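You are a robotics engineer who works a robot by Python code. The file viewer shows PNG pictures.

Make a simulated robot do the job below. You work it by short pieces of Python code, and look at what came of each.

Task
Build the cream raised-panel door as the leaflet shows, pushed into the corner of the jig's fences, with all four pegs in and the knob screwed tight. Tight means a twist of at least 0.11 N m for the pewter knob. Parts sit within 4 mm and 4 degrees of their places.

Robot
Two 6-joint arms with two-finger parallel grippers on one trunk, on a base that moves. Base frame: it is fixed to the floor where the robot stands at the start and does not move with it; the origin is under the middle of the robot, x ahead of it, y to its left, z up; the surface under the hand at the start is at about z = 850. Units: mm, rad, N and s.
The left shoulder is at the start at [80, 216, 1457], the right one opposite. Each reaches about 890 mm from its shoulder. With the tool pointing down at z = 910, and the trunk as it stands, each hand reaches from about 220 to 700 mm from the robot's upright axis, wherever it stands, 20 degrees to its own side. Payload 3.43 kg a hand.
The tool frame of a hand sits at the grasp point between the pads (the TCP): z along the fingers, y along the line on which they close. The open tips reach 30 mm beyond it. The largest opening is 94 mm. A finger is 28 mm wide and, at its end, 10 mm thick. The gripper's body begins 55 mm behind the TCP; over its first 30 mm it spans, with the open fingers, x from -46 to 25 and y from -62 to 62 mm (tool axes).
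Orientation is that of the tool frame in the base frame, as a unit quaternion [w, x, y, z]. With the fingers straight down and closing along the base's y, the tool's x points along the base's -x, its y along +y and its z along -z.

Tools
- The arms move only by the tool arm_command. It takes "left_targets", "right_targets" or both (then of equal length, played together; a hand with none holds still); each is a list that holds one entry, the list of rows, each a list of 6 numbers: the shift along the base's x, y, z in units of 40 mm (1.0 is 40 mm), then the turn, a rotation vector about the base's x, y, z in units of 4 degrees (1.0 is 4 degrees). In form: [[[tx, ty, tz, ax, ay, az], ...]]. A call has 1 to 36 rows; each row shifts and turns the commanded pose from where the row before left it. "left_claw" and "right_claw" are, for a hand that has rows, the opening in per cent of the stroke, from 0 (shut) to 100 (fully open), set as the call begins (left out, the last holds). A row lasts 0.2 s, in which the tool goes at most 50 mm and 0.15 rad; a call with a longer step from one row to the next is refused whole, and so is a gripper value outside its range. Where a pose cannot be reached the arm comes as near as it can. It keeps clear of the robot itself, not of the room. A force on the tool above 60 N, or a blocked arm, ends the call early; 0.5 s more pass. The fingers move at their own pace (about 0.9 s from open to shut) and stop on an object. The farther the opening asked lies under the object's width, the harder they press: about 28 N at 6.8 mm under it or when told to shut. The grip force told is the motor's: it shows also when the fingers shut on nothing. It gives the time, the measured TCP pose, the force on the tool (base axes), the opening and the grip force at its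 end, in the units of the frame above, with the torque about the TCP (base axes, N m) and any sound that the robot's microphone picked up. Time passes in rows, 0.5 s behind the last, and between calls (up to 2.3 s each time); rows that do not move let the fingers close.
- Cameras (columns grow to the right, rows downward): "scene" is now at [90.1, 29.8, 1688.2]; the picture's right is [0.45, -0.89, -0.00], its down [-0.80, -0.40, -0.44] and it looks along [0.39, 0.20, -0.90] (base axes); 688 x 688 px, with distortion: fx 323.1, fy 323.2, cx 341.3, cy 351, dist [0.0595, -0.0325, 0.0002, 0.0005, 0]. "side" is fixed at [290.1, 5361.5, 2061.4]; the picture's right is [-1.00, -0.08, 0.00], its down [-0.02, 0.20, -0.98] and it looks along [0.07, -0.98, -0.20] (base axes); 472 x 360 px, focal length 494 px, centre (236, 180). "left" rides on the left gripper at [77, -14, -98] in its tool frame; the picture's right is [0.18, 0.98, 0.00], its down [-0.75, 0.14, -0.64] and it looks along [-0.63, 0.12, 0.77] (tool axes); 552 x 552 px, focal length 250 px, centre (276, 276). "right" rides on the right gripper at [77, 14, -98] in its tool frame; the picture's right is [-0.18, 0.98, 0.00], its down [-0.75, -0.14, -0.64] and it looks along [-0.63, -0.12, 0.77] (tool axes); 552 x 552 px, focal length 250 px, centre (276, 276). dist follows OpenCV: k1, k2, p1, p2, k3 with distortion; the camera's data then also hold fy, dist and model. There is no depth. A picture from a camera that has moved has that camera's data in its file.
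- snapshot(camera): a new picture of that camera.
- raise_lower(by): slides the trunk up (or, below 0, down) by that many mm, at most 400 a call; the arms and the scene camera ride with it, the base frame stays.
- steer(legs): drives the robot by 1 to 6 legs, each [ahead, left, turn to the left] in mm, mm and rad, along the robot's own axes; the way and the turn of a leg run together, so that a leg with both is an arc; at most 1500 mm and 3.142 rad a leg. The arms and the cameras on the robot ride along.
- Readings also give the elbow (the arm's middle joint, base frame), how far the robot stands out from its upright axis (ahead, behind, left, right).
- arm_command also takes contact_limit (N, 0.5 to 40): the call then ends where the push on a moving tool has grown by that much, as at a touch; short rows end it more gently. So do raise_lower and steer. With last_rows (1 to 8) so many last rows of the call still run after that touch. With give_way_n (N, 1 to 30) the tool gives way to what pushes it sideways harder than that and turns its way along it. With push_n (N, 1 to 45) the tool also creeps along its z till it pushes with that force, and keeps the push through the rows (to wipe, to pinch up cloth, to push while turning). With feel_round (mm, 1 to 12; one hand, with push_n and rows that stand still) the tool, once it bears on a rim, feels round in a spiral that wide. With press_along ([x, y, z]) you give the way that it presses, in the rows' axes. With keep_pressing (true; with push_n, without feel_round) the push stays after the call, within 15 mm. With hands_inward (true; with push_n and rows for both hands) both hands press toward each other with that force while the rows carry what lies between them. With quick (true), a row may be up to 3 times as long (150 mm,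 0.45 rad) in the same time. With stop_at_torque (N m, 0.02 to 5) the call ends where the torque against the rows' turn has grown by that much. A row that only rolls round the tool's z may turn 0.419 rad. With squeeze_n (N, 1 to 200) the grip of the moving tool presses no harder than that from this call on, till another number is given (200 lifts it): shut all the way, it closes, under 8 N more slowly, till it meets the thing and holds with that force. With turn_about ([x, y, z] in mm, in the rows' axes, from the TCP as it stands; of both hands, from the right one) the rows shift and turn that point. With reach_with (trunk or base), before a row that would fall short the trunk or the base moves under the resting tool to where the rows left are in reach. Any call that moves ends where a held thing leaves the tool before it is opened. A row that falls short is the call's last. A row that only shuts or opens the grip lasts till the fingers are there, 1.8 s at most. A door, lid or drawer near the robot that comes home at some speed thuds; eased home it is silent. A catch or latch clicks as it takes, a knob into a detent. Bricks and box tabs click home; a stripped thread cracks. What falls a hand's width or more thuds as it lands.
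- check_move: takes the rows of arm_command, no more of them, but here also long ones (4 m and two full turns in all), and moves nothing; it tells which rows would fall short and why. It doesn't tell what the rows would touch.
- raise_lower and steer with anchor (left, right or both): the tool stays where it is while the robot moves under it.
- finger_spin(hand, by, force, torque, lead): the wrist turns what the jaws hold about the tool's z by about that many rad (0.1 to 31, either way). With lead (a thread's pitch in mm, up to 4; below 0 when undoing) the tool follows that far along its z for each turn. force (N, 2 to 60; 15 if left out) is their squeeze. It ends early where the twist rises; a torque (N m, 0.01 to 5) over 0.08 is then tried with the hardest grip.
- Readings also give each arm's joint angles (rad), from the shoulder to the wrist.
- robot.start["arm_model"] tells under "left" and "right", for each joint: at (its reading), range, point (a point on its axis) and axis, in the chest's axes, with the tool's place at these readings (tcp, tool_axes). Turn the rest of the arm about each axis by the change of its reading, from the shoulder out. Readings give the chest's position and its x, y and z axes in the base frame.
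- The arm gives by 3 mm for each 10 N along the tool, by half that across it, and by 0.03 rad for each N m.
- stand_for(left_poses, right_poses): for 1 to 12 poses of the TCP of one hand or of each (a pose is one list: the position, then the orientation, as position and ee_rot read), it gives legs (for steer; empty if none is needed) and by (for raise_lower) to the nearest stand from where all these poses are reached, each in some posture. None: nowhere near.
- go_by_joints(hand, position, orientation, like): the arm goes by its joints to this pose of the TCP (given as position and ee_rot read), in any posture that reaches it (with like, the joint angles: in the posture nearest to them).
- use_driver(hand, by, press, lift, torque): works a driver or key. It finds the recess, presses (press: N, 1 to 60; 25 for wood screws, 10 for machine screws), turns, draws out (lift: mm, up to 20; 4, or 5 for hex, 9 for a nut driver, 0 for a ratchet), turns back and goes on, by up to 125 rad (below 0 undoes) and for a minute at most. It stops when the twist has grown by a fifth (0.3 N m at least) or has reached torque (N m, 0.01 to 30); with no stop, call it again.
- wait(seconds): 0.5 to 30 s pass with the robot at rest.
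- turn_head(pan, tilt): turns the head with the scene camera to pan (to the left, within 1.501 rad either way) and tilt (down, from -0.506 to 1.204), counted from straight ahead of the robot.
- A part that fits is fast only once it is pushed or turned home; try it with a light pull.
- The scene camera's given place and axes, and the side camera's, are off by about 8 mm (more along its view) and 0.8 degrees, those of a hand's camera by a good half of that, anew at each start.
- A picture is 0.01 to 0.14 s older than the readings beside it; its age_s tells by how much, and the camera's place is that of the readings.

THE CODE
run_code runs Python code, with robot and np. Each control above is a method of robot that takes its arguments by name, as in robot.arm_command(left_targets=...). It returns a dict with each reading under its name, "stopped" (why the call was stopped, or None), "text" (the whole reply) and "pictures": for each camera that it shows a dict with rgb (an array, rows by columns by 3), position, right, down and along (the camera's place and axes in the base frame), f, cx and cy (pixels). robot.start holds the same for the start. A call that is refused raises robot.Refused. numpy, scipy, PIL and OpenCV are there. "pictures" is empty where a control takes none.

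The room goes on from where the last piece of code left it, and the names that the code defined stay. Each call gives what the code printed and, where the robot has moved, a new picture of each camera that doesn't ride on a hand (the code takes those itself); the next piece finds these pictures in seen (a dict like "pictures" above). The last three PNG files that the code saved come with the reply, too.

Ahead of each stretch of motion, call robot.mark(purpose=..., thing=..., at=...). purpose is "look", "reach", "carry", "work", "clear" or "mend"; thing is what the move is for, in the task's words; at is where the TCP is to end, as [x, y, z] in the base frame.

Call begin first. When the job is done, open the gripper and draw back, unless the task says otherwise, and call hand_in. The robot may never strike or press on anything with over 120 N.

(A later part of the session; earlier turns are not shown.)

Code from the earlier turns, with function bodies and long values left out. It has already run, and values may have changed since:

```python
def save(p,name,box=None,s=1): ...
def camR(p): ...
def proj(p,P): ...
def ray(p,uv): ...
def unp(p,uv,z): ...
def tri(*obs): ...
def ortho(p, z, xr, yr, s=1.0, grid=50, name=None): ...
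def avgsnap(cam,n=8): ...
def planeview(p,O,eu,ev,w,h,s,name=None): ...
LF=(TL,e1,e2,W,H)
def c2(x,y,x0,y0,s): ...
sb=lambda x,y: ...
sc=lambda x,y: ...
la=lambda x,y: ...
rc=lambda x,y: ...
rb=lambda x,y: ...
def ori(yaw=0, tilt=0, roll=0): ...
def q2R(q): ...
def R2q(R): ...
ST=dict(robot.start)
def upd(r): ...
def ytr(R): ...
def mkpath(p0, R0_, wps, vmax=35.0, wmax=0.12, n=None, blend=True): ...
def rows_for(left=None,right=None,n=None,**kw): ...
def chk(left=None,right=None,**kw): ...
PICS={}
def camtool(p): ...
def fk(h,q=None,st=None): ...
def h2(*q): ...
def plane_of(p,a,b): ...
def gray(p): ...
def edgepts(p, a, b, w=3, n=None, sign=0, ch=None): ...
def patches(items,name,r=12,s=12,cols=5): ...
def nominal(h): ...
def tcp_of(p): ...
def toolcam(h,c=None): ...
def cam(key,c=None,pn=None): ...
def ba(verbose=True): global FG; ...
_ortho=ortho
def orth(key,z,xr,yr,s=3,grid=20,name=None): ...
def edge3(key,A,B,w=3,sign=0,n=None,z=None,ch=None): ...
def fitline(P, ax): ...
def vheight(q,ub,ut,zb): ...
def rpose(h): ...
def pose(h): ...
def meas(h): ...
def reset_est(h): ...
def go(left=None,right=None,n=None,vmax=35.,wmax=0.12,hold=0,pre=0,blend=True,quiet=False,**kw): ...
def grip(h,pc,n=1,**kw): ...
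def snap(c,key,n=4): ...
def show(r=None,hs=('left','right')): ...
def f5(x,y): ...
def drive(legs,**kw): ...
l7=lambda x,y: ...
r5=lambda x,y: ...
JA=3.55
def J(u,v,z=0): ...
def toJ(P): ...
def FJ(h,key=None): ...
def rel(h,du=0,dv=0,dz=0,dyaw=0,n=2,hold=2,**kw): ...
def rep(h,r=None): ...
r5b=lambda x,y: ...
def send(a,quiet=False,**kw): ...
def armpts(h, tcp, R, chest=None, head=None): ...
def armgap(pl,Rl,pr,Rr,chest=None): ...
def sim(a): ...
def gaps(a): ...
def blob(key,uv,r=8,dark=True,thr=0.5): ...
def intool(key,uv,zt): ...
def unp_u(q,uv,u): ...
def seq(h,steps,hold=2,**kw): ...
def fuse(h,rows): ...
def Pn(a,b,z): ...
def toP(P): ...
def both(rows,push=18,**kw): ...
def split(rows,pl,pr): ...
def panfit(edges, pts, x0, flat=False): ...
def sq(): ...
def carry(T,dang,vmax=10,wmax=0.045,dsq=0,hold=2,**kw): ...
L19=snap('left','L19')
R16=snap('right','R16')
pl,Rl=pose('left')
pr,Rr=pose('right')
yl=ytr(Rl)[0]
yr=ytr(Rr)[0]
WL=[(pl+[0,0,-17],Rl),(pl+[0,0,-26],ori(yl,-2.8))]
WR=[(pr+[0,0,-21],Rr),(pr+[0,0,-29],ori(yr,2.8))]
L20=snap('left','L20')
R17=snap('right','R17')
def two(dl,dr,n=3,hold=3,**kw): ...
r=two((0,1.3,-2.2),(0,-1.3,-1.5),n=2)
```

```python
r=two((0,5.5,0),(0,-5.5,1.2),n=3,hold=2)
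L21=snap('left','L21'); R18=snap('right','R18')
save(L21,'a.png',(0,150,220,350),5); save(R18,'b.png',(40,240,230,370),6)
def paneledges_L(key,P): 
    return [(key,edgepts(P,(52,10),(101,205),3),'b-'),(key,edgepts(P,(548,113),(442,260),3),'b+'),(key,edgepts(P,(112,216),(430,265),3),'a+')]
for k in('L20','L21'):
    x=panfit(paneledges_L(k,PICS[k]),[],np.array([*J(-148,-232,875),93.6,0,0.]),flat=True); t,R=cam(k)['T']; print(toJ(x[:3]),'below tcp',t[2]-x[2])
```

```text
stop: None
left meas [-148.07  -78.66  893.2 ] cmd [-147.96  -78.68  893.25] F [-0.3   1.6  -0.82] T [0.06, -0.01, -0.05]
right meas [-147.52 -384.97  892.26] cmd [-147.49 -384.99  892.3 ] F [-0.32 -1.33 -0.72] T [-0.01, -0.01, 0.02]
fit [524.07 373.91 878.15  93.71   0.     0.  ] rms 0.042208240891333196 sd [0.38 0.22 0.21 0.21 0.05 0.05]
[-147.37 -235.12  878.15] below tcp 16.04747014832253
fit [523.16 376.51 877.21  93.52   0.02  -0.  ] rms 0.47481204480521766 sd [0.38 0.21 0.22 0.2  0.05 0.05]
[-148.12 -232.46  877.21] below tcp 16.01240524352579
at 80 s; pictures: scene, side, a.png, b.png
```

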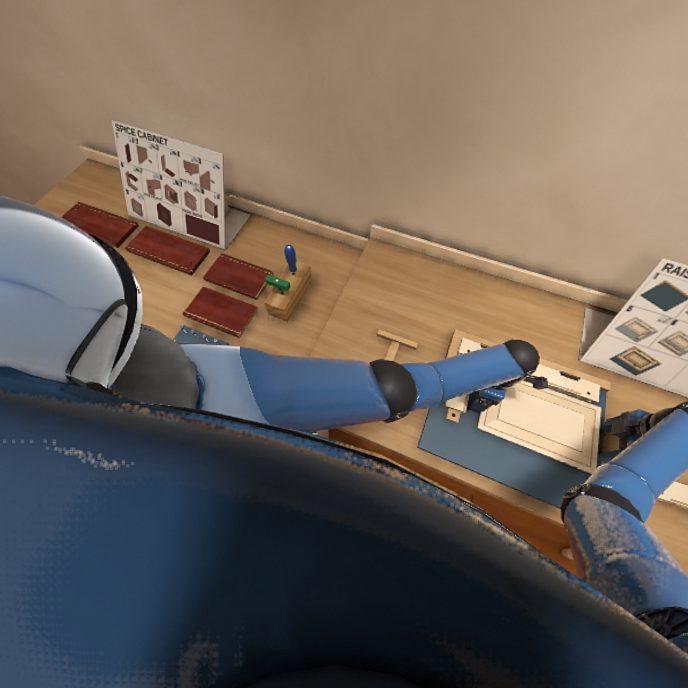

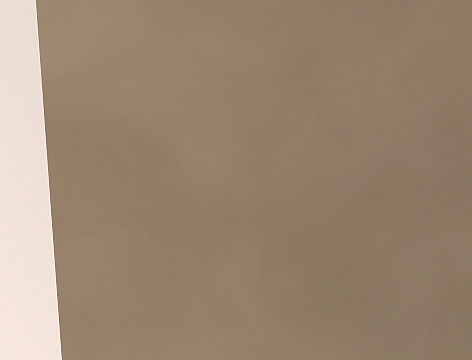

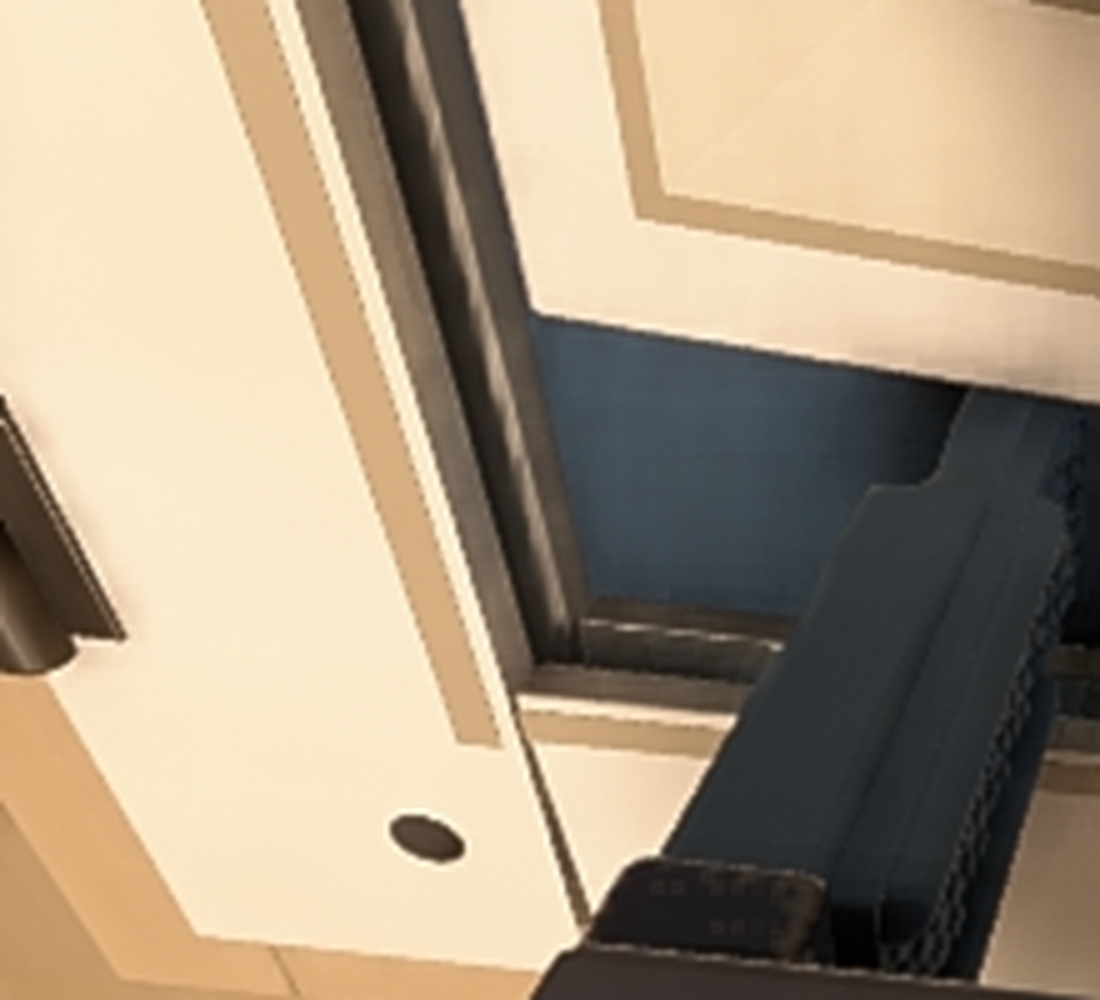

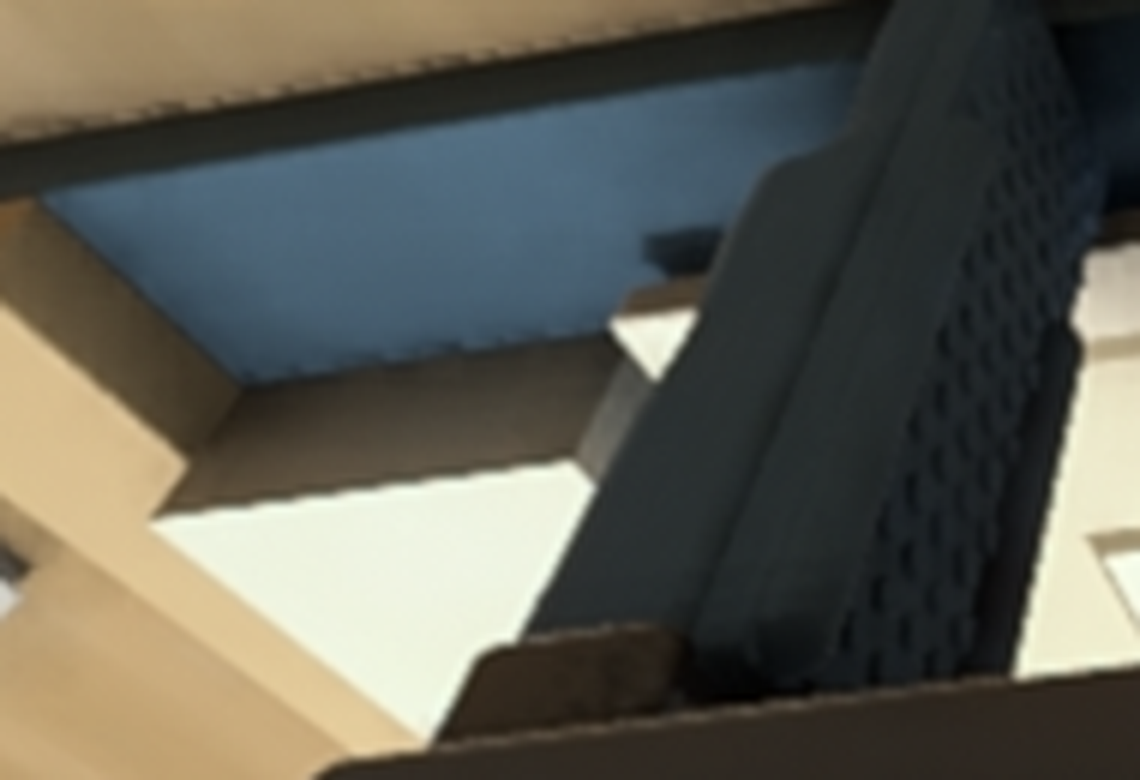

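```python
robot.mark(purpose='clear',thing='panel',at=J(-148,-60,955).tolist())
pl,Rl=pose('left')
r=go(left=[(J(-148,-74.5,900),Rl),(J(-148,-73,925),Rl),(J(-148,-62,955),ori(93.55))],vmax=20,quiet=True); print(r['stopped'])
robot.mark(purpose='work',thing='panel',at=J(-147,-331,893).tolist())
r=seq('right',[(0.5,38,0.3,8)],contact_limit=10)
L22=snap('left','L22'); save(L22,'a.png',s=2)
```

```text
None
right stop: None J [-146.92 -347.18  892.68] meas [-146.82 -347.56  892.69] ytr [93.65  2.84 -0.13] F [-0.95 -0.84  1.5 ] mean [-0.01 -1.24  1.17] T [-0.03, 0.04, 0.01] w 70.5 []
at 84 s; pictures: scene, side, a.png
```

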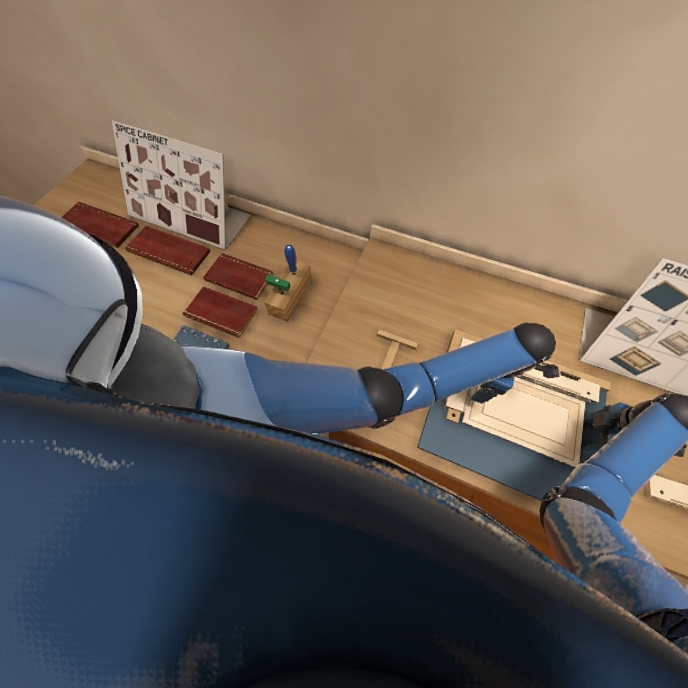

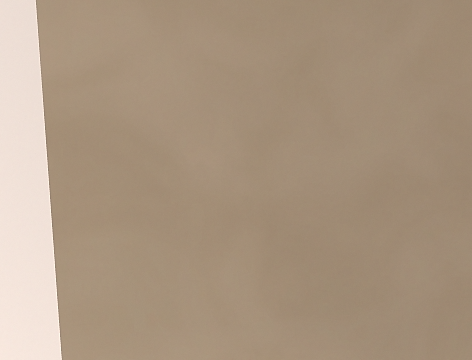

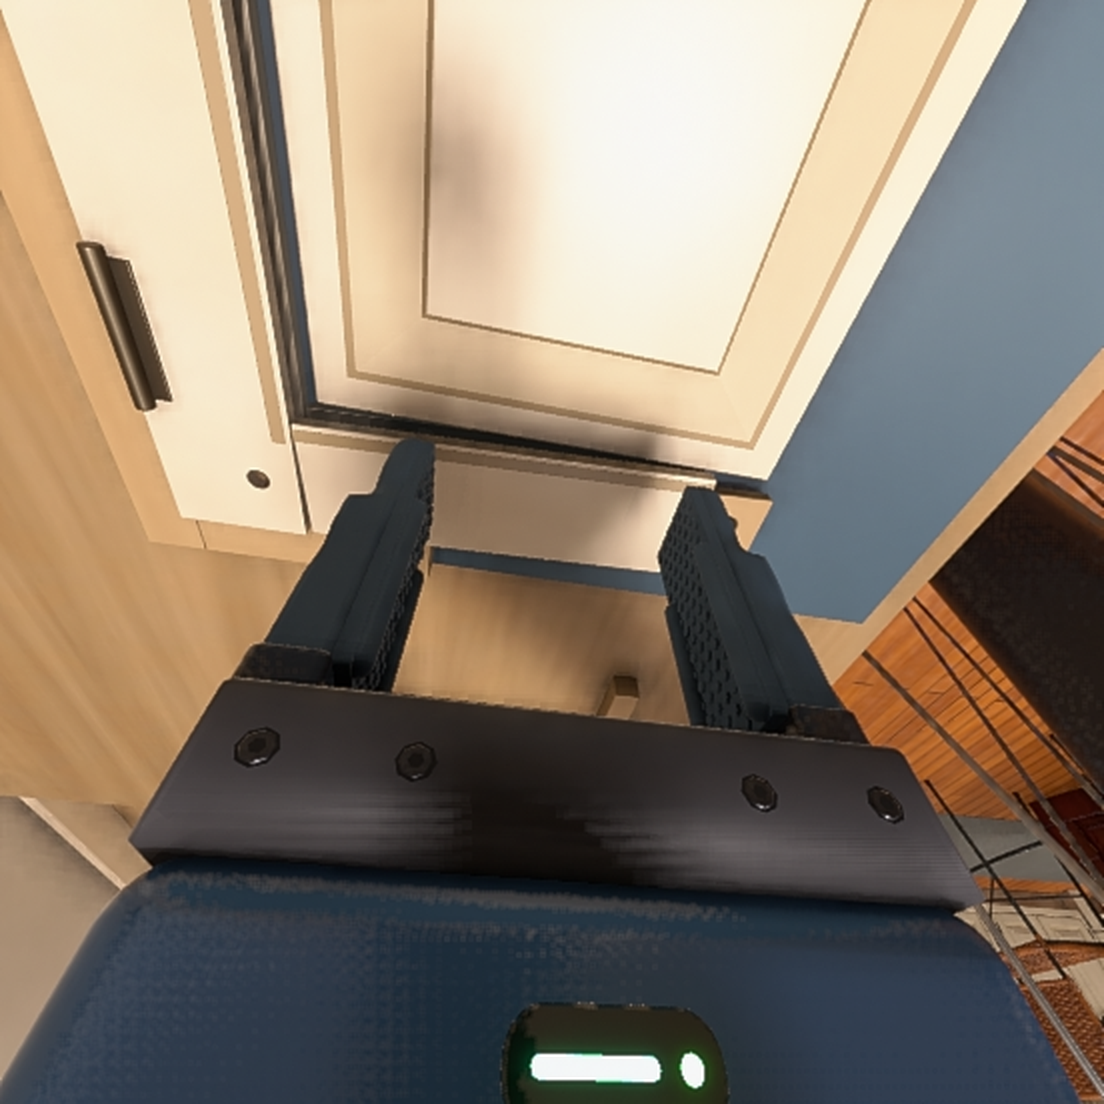

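```python
def orthJ(key,z,ur,vr,s=4,grid=10,name=None):
    q=cam(key); a=np.radians(JA); Rz=np.array([[np.cos(a),-np.sin(a),0],[np.sin(a),np.cos(a),0],[0,0,1]])
    q['position']=toJ(q['position'])
    for k in('right','down','along'): q[k]=Rz.T@q[k]
    q['cx']-=.5; q['cy']-=.5
    return _ortho(q,z,ur,vr,s,grid,name)
def eJ(key,a,b,z,w=2,ax=1,**kw): return fitline(toJ(unp(cam(key),edgepts(PICS[key],a,b,w,**kw),z)),ax)
def eJ3(key,A,B,w=2,**kw):
    a,b=proj(cam(key),[J(*A),J(*B)]); return eJ(key,a,b,A[2],w,1 if abs(A[0]-B[0])>abs(A[1]-B[1]) else 0,**kw)
ZT=882.3
orthJ('L22',ZT,(-260,30),(-130,40),4.5,10,'a.png')
print('rail outer',eJ('L22',(222,273.5),(326,285),ZT),'stile end',eJ('L22',(95,259.5),(150,266),ZT),'mat edge',eJ('L22',(222,282),(328,297),862.3))
print('panel left',eJ('L22',(162,202),(300,226),875),'panel near',eJ('L22',(508,8),(388,232),875,ax=0))
```

```text
rail outer {'at': np.float64(-156.0), 'val': np.float64(-3.66), 'deg': np.float64(2.36), 'rms': np.float64(0.01)} stile end {'at': np.float64(-28.3), 'val': np.float64(2.42), 'deg': np.float64(0.08), 'rms': np.float64(0.07)} mat edge {'at': np.float64(-162.5), 'val': np.float64(26.67), 'deg': np.float64(-0.08), 'rms': np.float64(0.06)}
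panel left {'at': np.float64(-113.9), 'val': np.float64(-55.84), 'deg': np.float64(0.2), 'rms': np.float64(0.04)} panel near {'at': np.float64(-135.1), 'val': np.float64(-235.68), 'deg': np.float64(0.13), 'rms': np.float64(0.01)}
at 84 s; pictures: a.png
```

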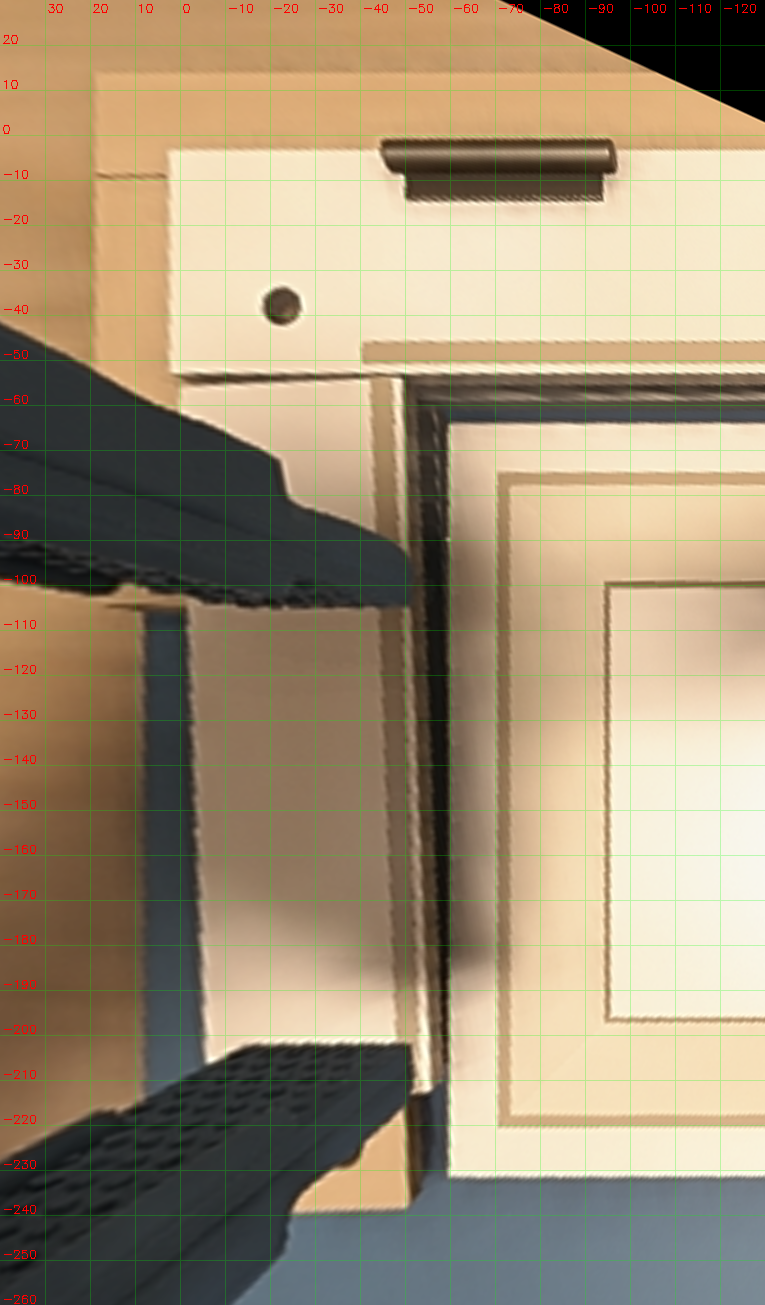

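```python
JC=J(-2,2.3)[:2]
r=seq('right',[(0,12,0.2,3),(0,8,0,4)],contact_limit=6)
L23=snap('left','L23'); orthJ('L23',ZT,(-260,30),(-130,40),4.5,10,'a.png')
print('rail outer',eJ3('L23',(-115,-1,ZT),(-195,-2,ZT),5),'stile end',eJ('L23',(95,259.5),(150,266),ZT),'panel near',eJ('L23',(508,8),(388,232),875,ax=0))
```

```text
right stop: None J [-144.92 -329.48  892.88] meas [-145.56 -332.75  893.  ] ytr [93.65  2.84 -0.13] F [-0.13 -5.4   1.2 ] mean [ 0.08 -5.23  2.25] T [-0.14, -0.01, 0.01] w 70.5 []
rail outer {'at': np.float64(-154.6), 'val': np.float64(0.08), 'deg': np.float64(0.09), 'rms': np.float64(0.05)} stile end {'at': np.float64(-25.3), 'val': np.float64(0.0), 'deg': np.float64(-0.06), 'rms': np.float64(0.06)} panel near {'at': np.float64(-137.7), 'val': np.float64(-233.25), 'deg': np.float64(-0.06), 'rms': np.float64(0.03)}
at 86 s; pictures: scene, side, a.png
```

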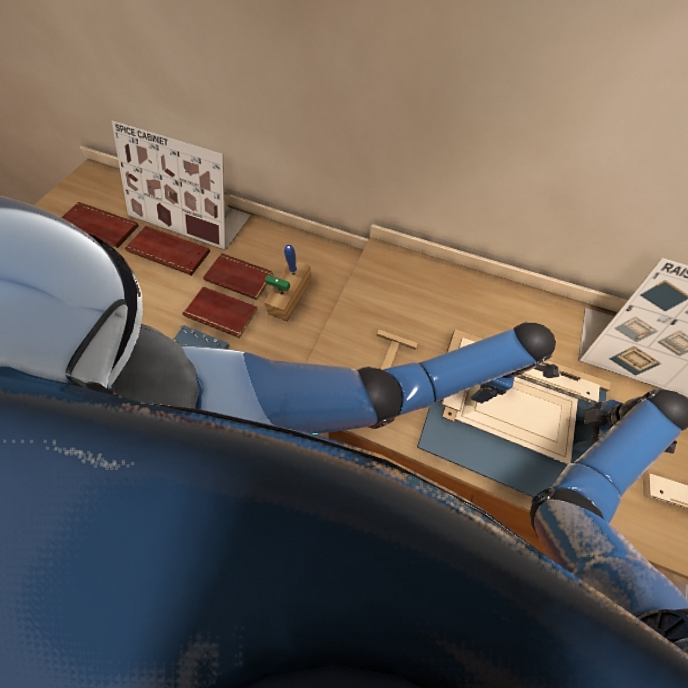

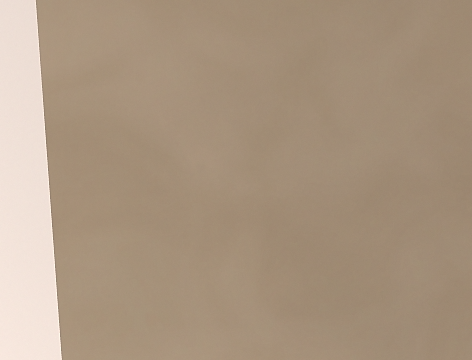

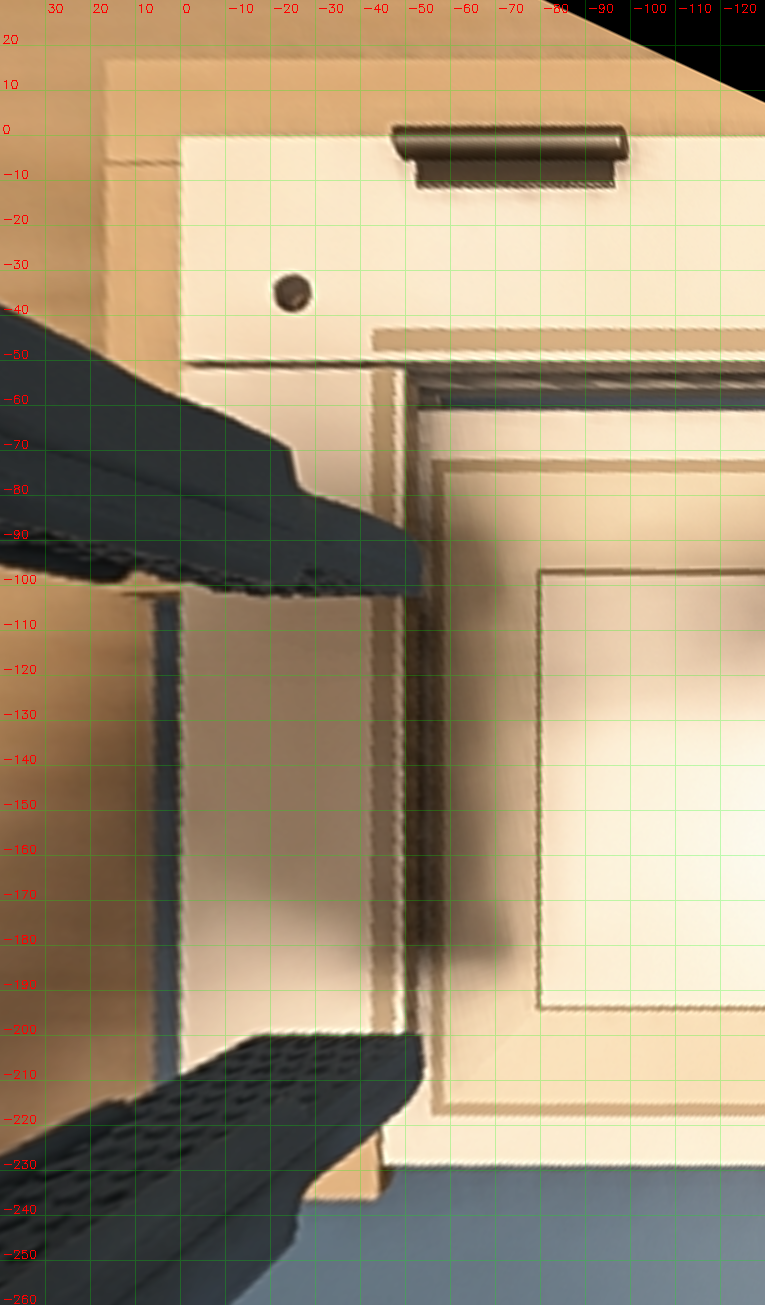

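```python
robot.mark(purpose='reach',thing='panel',at=J(-254,-179,894).tolist())
pr,Rr=pose('right')
W=[(J(-147,-339,897),Rr),(J(-160,-340,925),ori(85,2)),(J(-235,-250,930),ori(35,1)),(J(-257,-180,918),ori(JA,1)),(J(-255,-179,894.5),ori(JA,1))]
a=rows_for(None,W,vmax=28,wmax=0.14); print(gaps(a)); t=robot.check_move(**a)['text']; print(t)
if t.startswith('every row'):
    r=send(a,quiet=True); rep('right',r)
    robot.mark(purpose='work',thing='panel',at=J(-231,-179,894).tolist())
    r=seq('right',[(14,0,0,3),(12,0,0,5)],contact_limit=8)
    L24=snap('left','L24'); R19=snap('right','R19'); orthJ('L24',ZT,(-260,30),(-200,40),4.5,10,'a.png'); save(R19,'b.png',s=2)
    print('panel near',eJ3('L24',(-217,-70,875),(-217,-120,875),6))
```

```text
[235. 240. 243. 242. 237. 232. 226. 219. 209. 198. 186. 174. 165. 160. 159.]
every row is in reach
right stop: None J [-254.42 -178.09  893.76] meas [-254.18 -177.72  893.46] ytr [3.31 1.19 0.03] F [0.31 0.18 0.8 ] mean  T [-0.03, -0.02, 0.02] w 70.5 []
  ( right estimate reset; off by [-3.5  -1.69  1.  ] )
right stop: None J [-232.01 -179.56  894.76] meas [-232.01 -179.56  894.76] ytr [3.51 1.   0.15] F [-4.31 -0.03  1.  ] mean [-3.82 -0.37  1.74] T [0.05, 0.1, 0.14] w 70.4 []
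panel near {'at': np.float64(-96.9), 'val': np.float64(-215.01), 'deg': np.float64(-0.05), 'rms': np.float64(0.04)}
at 91 s; pictures: scene, side, a.png, b.png
```

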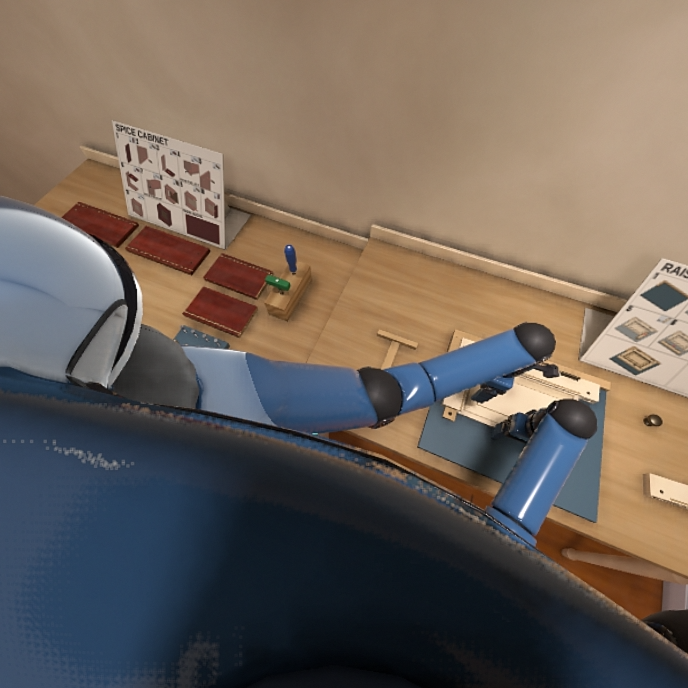

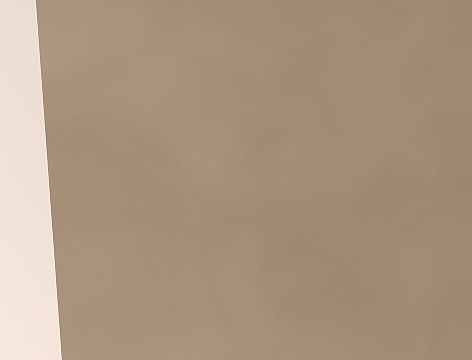

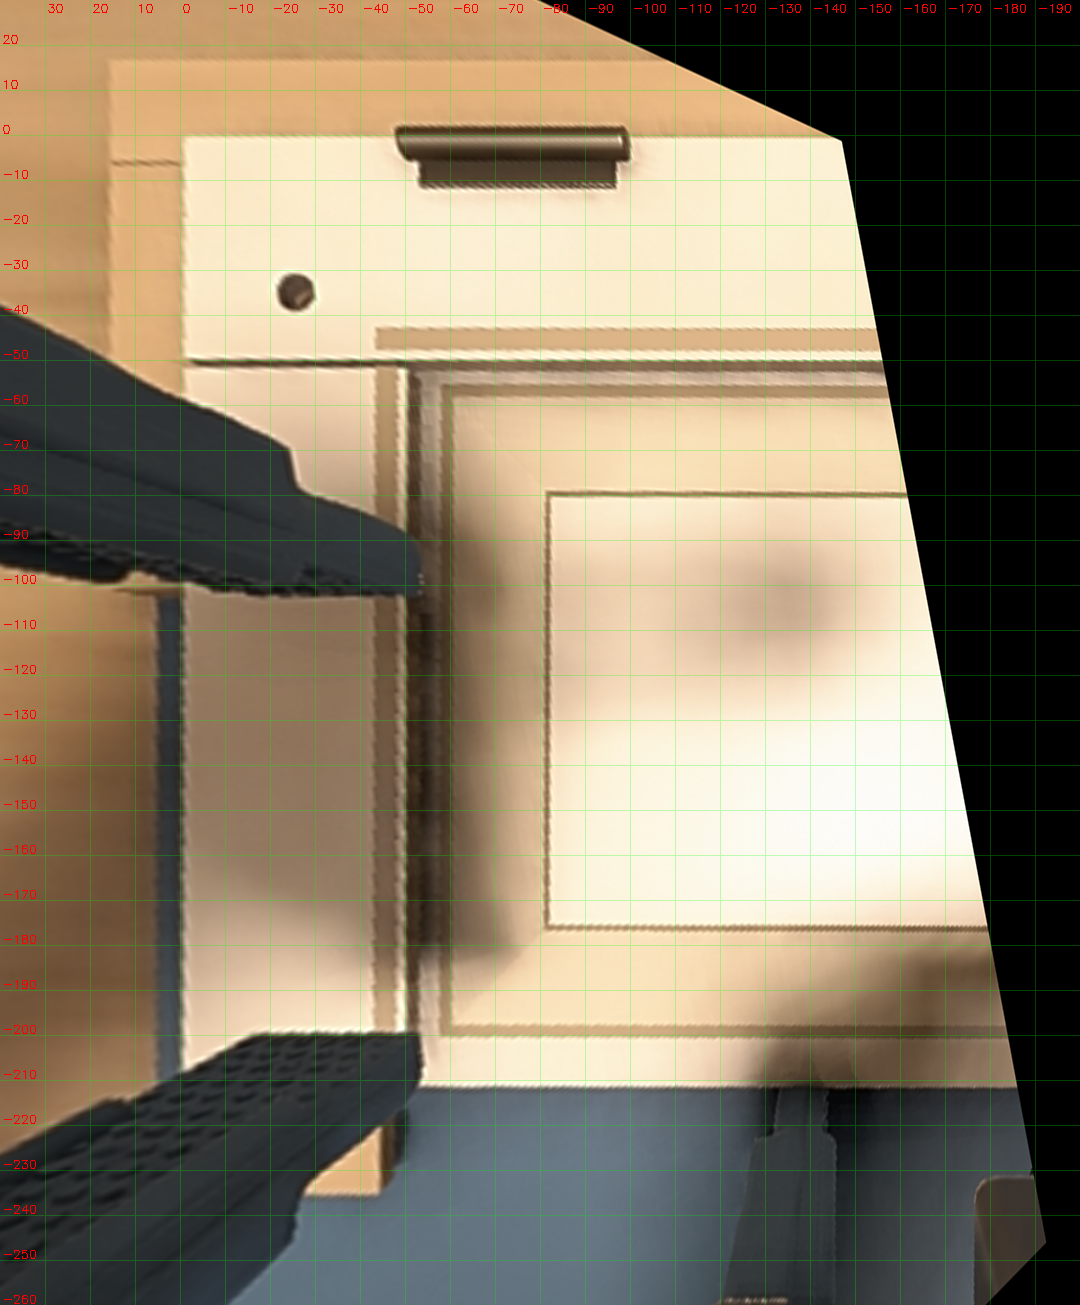

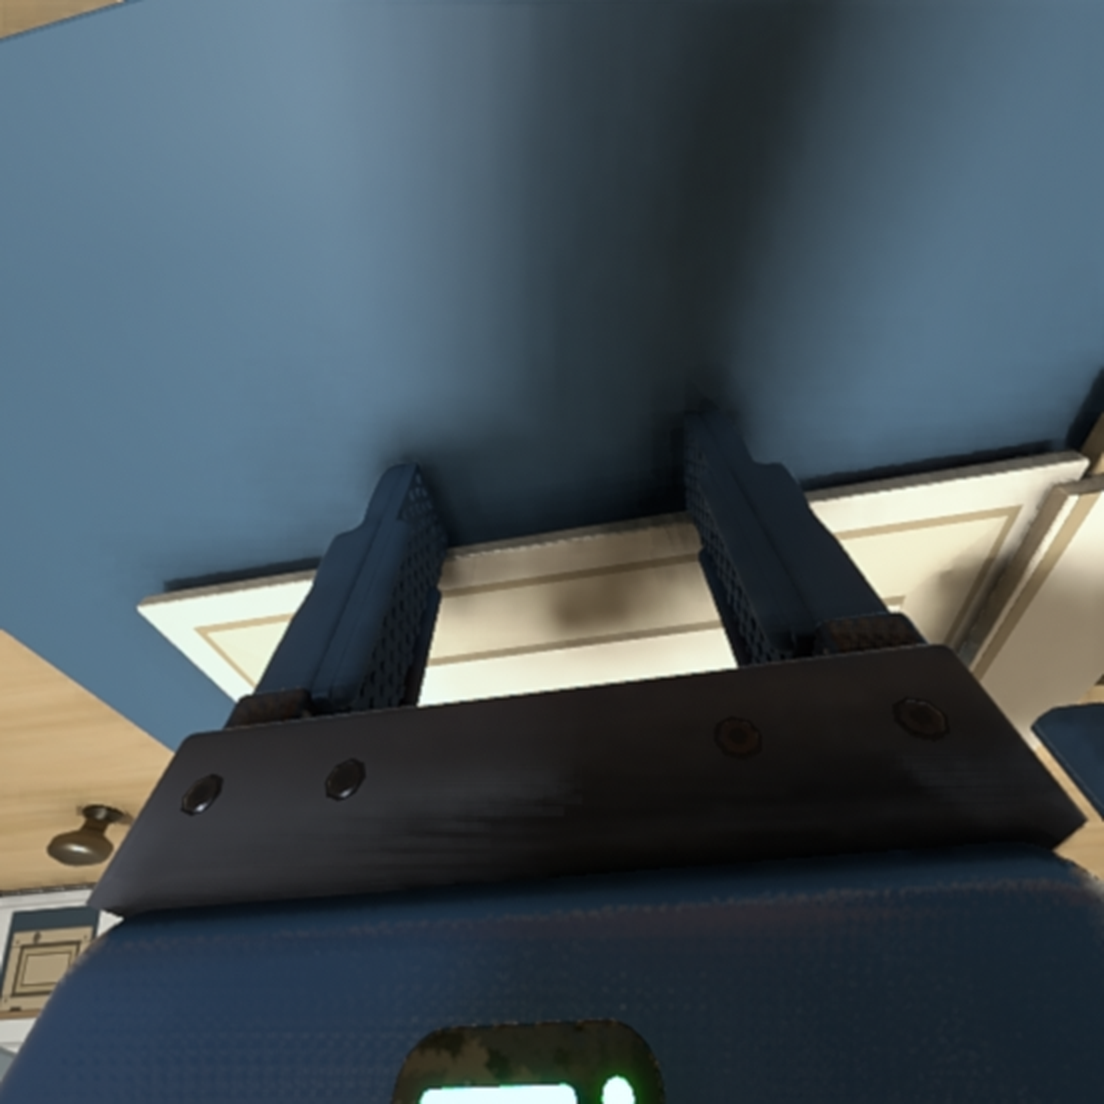

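```python
robot.mark(purpose='clear',thing='panel',at=J(-240,-215,955).tolist())
r=go(right=[(J(-240,-180,900),ori(JA,1)),(J(-243,-185,925),ori(JA,4)),(J(-240,-215,955),ori(JA,10))],vmax=22,quiet=True); rep('right',r)
R20=snap('right','R20'); save(R20,'a.png',s=2)
q=cam('R0')
print('tenon',unp(q,[rb(268,228),rb(458,186),rb(387,285)],863.5),'body',unp(q,[rb(265,415),rb(572,345),rb(505,1005),rb(740,968)],870.3))
orth('R0',870.3,(700,980),(-240,-80),4,10,'b.png');
```

```text
right stop: None J [-238.34 -215.34  954.77] meas [-237.13 -215.58  954.6 ] ytr [ 3.56 10.04 -0.19] F [-0.64 -0.56  0.3 ] mean  T [-0.01, -0.04, 0.01] w 70.5 []
tenon [[ 733.04 -193.21  863.5 ]
 [ 731.12 -162.37  863.5 ]
 [ 747.11 -177.17  863.5 ]] body [[ 763.92 -201.13  870.3 ]
 [ 759.52 -149.37  870.3 ]
 [ 923.43 -190.76  870.3 ]
 [ 920.87 -141.29  870.3 ]]
at 93 s; pictures: scene, side, a.png, b.png
```

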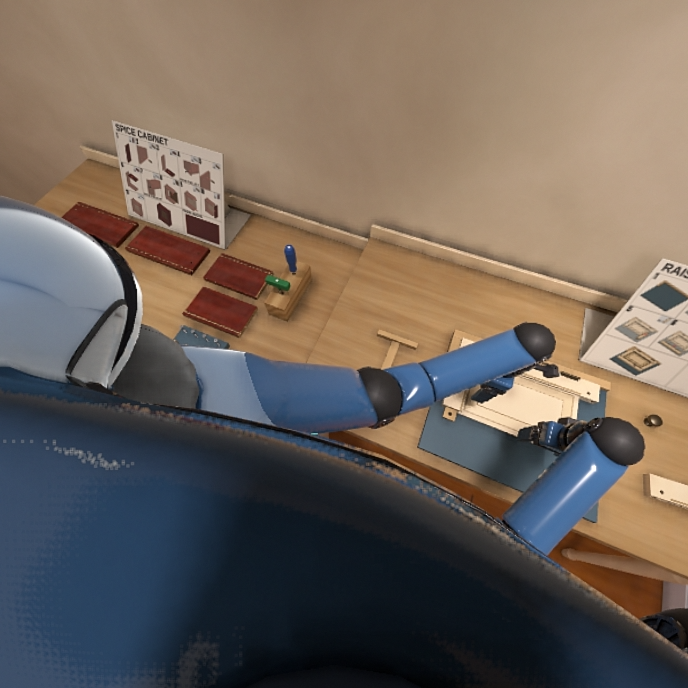

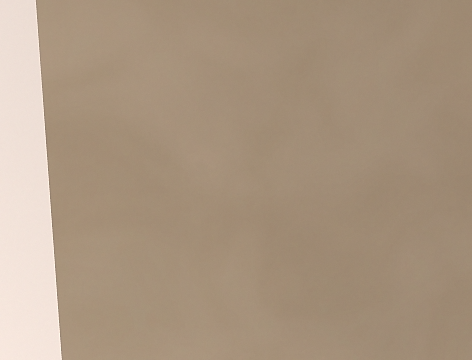

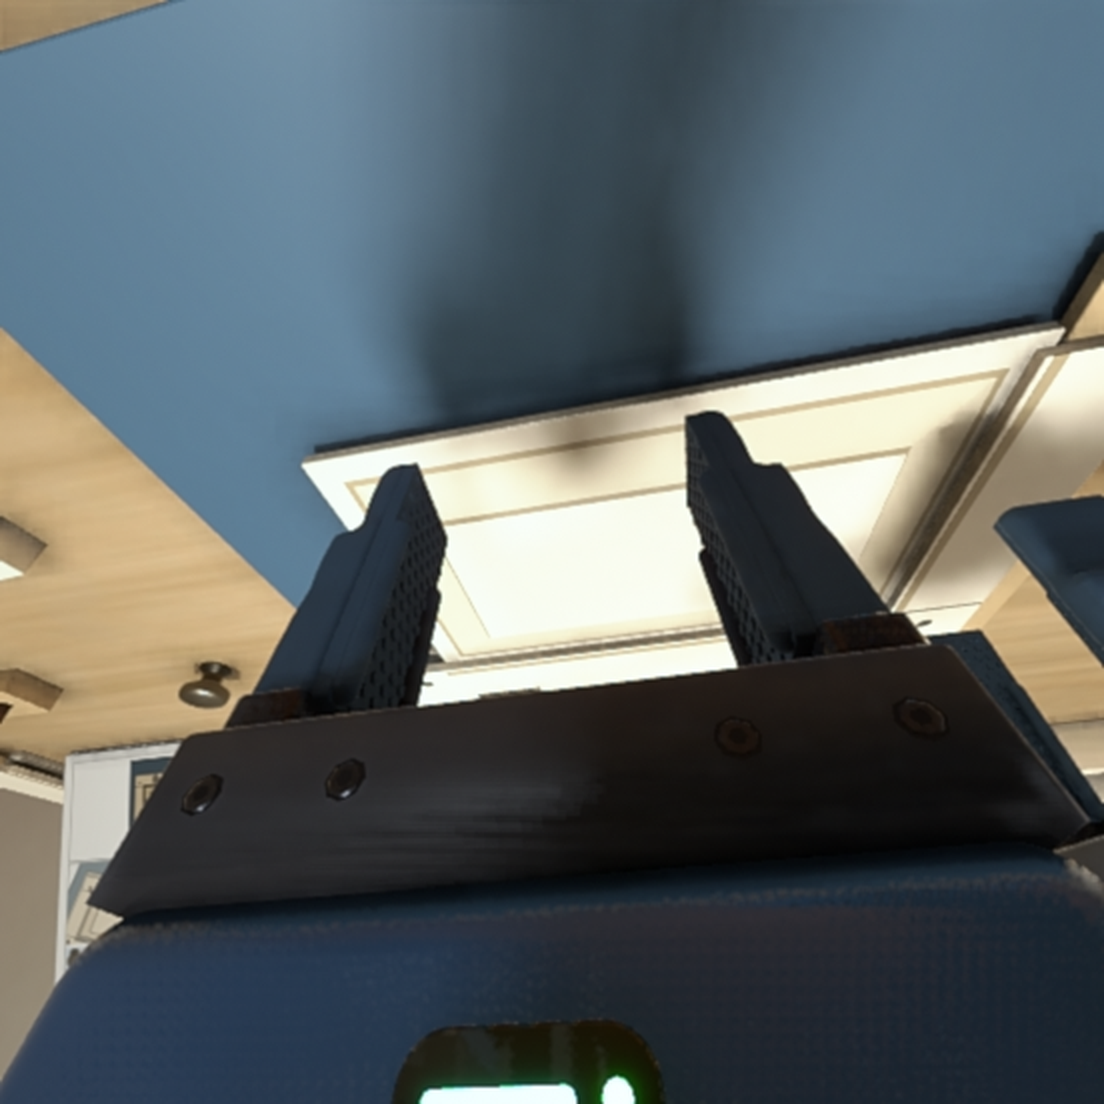

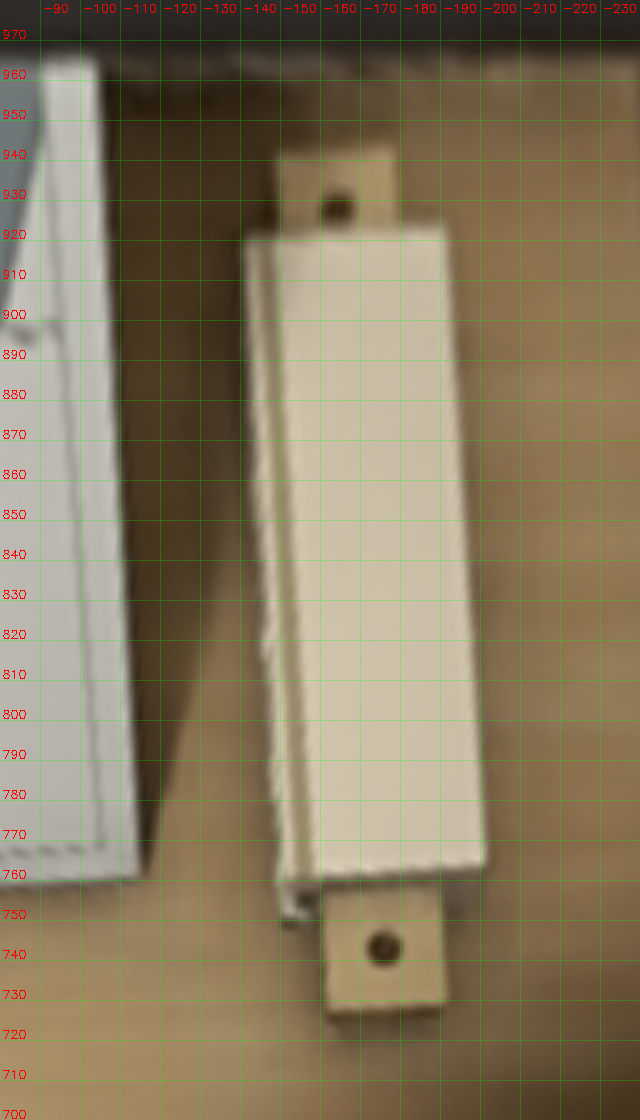

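```python
robot.mark(purpose='reach',thing='right rail',at=[728,-178,884])
c=np.array(ST['chest position']); r=drive([[float(143-c[0]),float(378-c[1]),0]])
S9=snap('scene','S9',8); R21=snap('right','R21'); L25=snap('left','L25'); save(R21,'a.png',s=2); save(L25,'b.png',s=2)
```

```text
t 95.0 stopped: None {}
  left [631.11 218.85 955.83] read [630.7, 218.8, 956.2] ytr [93.53, 0.01, -0.18] F [0.0, -0.3, -0.3] T [-0.01, -0.01, 0.04] w 70.4 ff 0.1 chestz 1456.7
  right [548.86  64.2  955.55] read [548.9, 64.3, 956.4] ytr [3.37, 9.91, -0.45] F [-0.7, -0.8, 0.3] T [0.0, 0.0, -0.01] w 70.5 ff 0.1 chestz 1456.7
[140.7, 380.2, -0.004] [141.8, 385.5, 1456.7] [1.0, -0.0014, 0.0008] [542.0, 379.0, 379.0, 378.0]
at 95 s; pictures: scene, side, a.png, b.png
```

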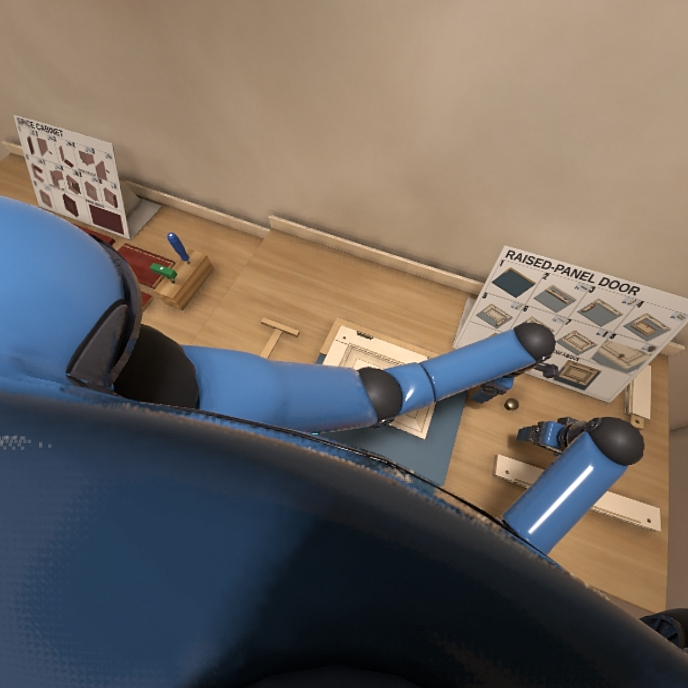

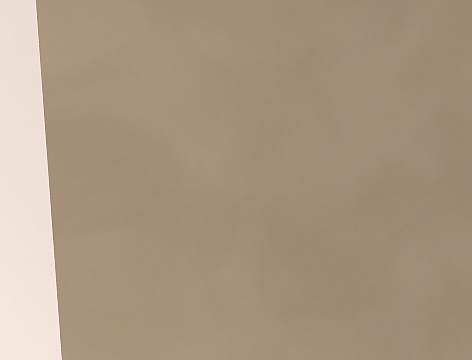

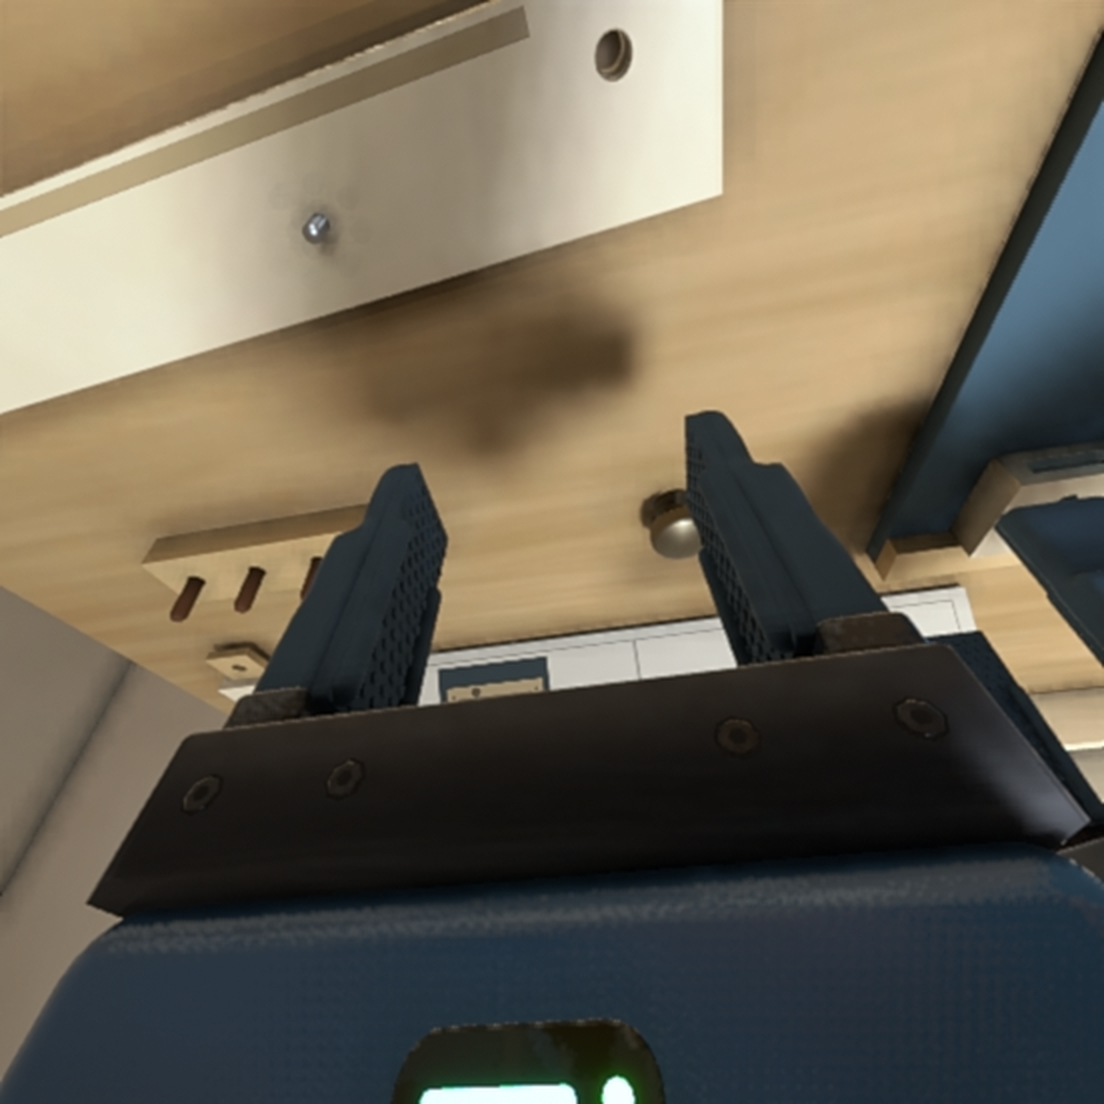

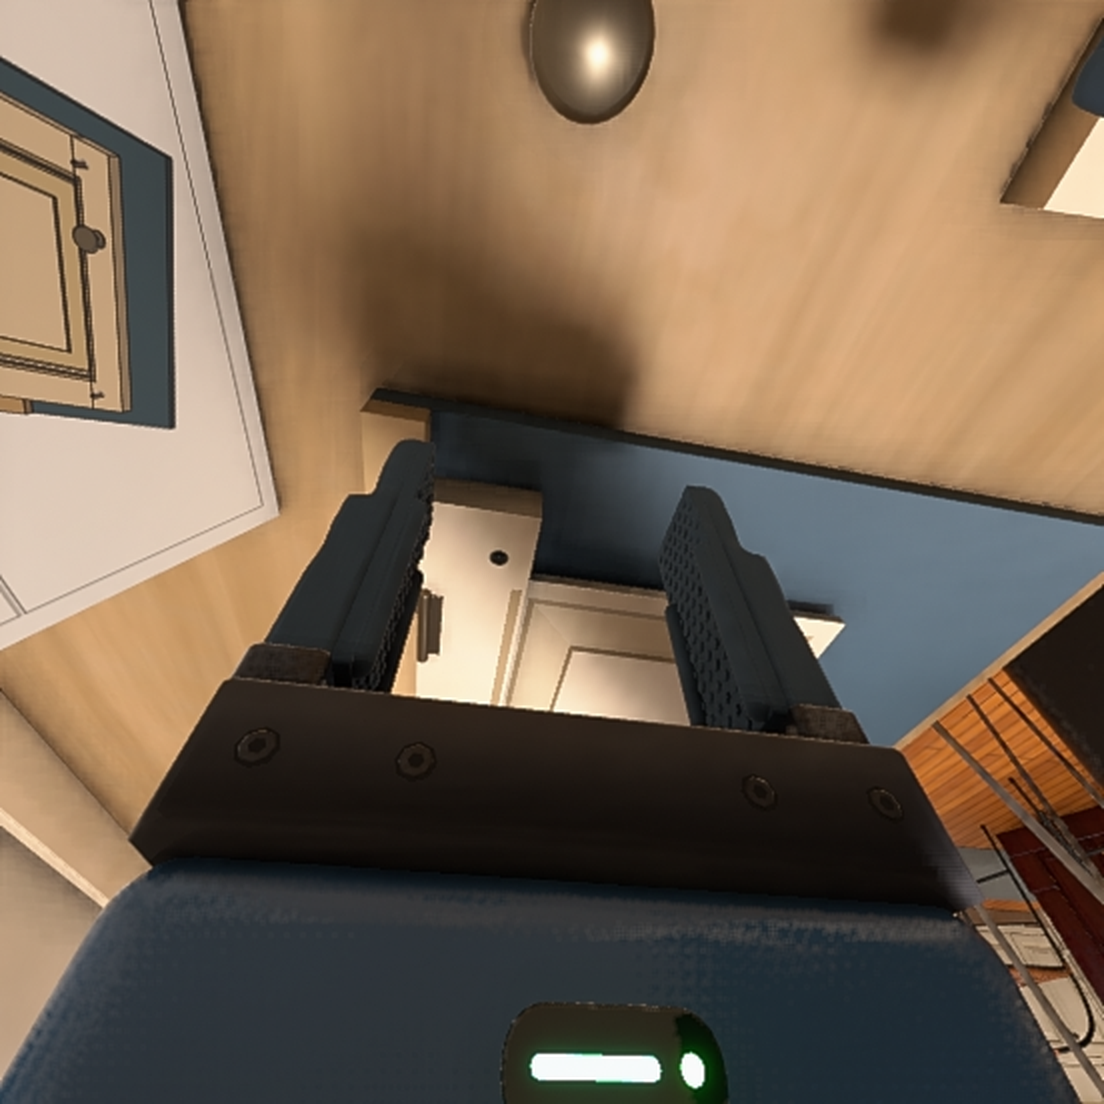

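```python
RB=ori(3.6,22)
WR=[((650,-95,955),ori(3.6,17)),((714,-179,927),RB)]
WL=[((560,450,965),ori(60,2)),(J(-200,140,965),ori(JA,5))]
a=rows_for(WL,WR,vmax=42,wmax=0.14); print(len(a['left_targets'][0]),gaps(a)); t=robot.check_move(**a)['text']; print(t)
print(robot.check_move(**rows_for(None,WR+[((730.5,-178.2,884.5),RB)]))['text'])
planeview(cam('L25'),LF[0]+50*LF[1]+200*LF[2]+[-8,0,0],LF[1],LF[2],130,100,8,'c.png')
if t.startswith('every row'):
    r=send(a,right_claw=52,left_claw=30)
    R22=snap('right','R22'); L26=snap('left','L26'); S10=snap('scene','S10',8); save(R22,'a.png',s=2); save(L26,'b.png',s=2)
```

```text
15 [175. 190. 229. 283. 324. 360. 386. 410. 431. 431. 431. 431. 431. 430. 430. 429.]
every row is in reach
every row is in reach
  ( left estimate reset; off by [ 0.02 -3.04 -0.77] )
t 98.5 stopped: None {}
  left [446.2  744.18 964.23] read [445.6, 744.5, 964.7] ytr [3.57, 5.19, -0.02] F [-0.5, 0.2, -0.2] T [0.0, -0.01, 0.01] w 27.7 ff 0.0 chestz 1457.1
  right [ 714.51 -180.46  927.27] read [715.4, -181.7, 927.0] ytr [3.45, 22.12, 0.1] F [0.4, 0.6, 0.8] T [0.03, 0.01, -0.01] w 48.6 ff 0.1 chestz 1457.1
at 99 s; pictures: scene, side, c.png, a.png, b.png
```

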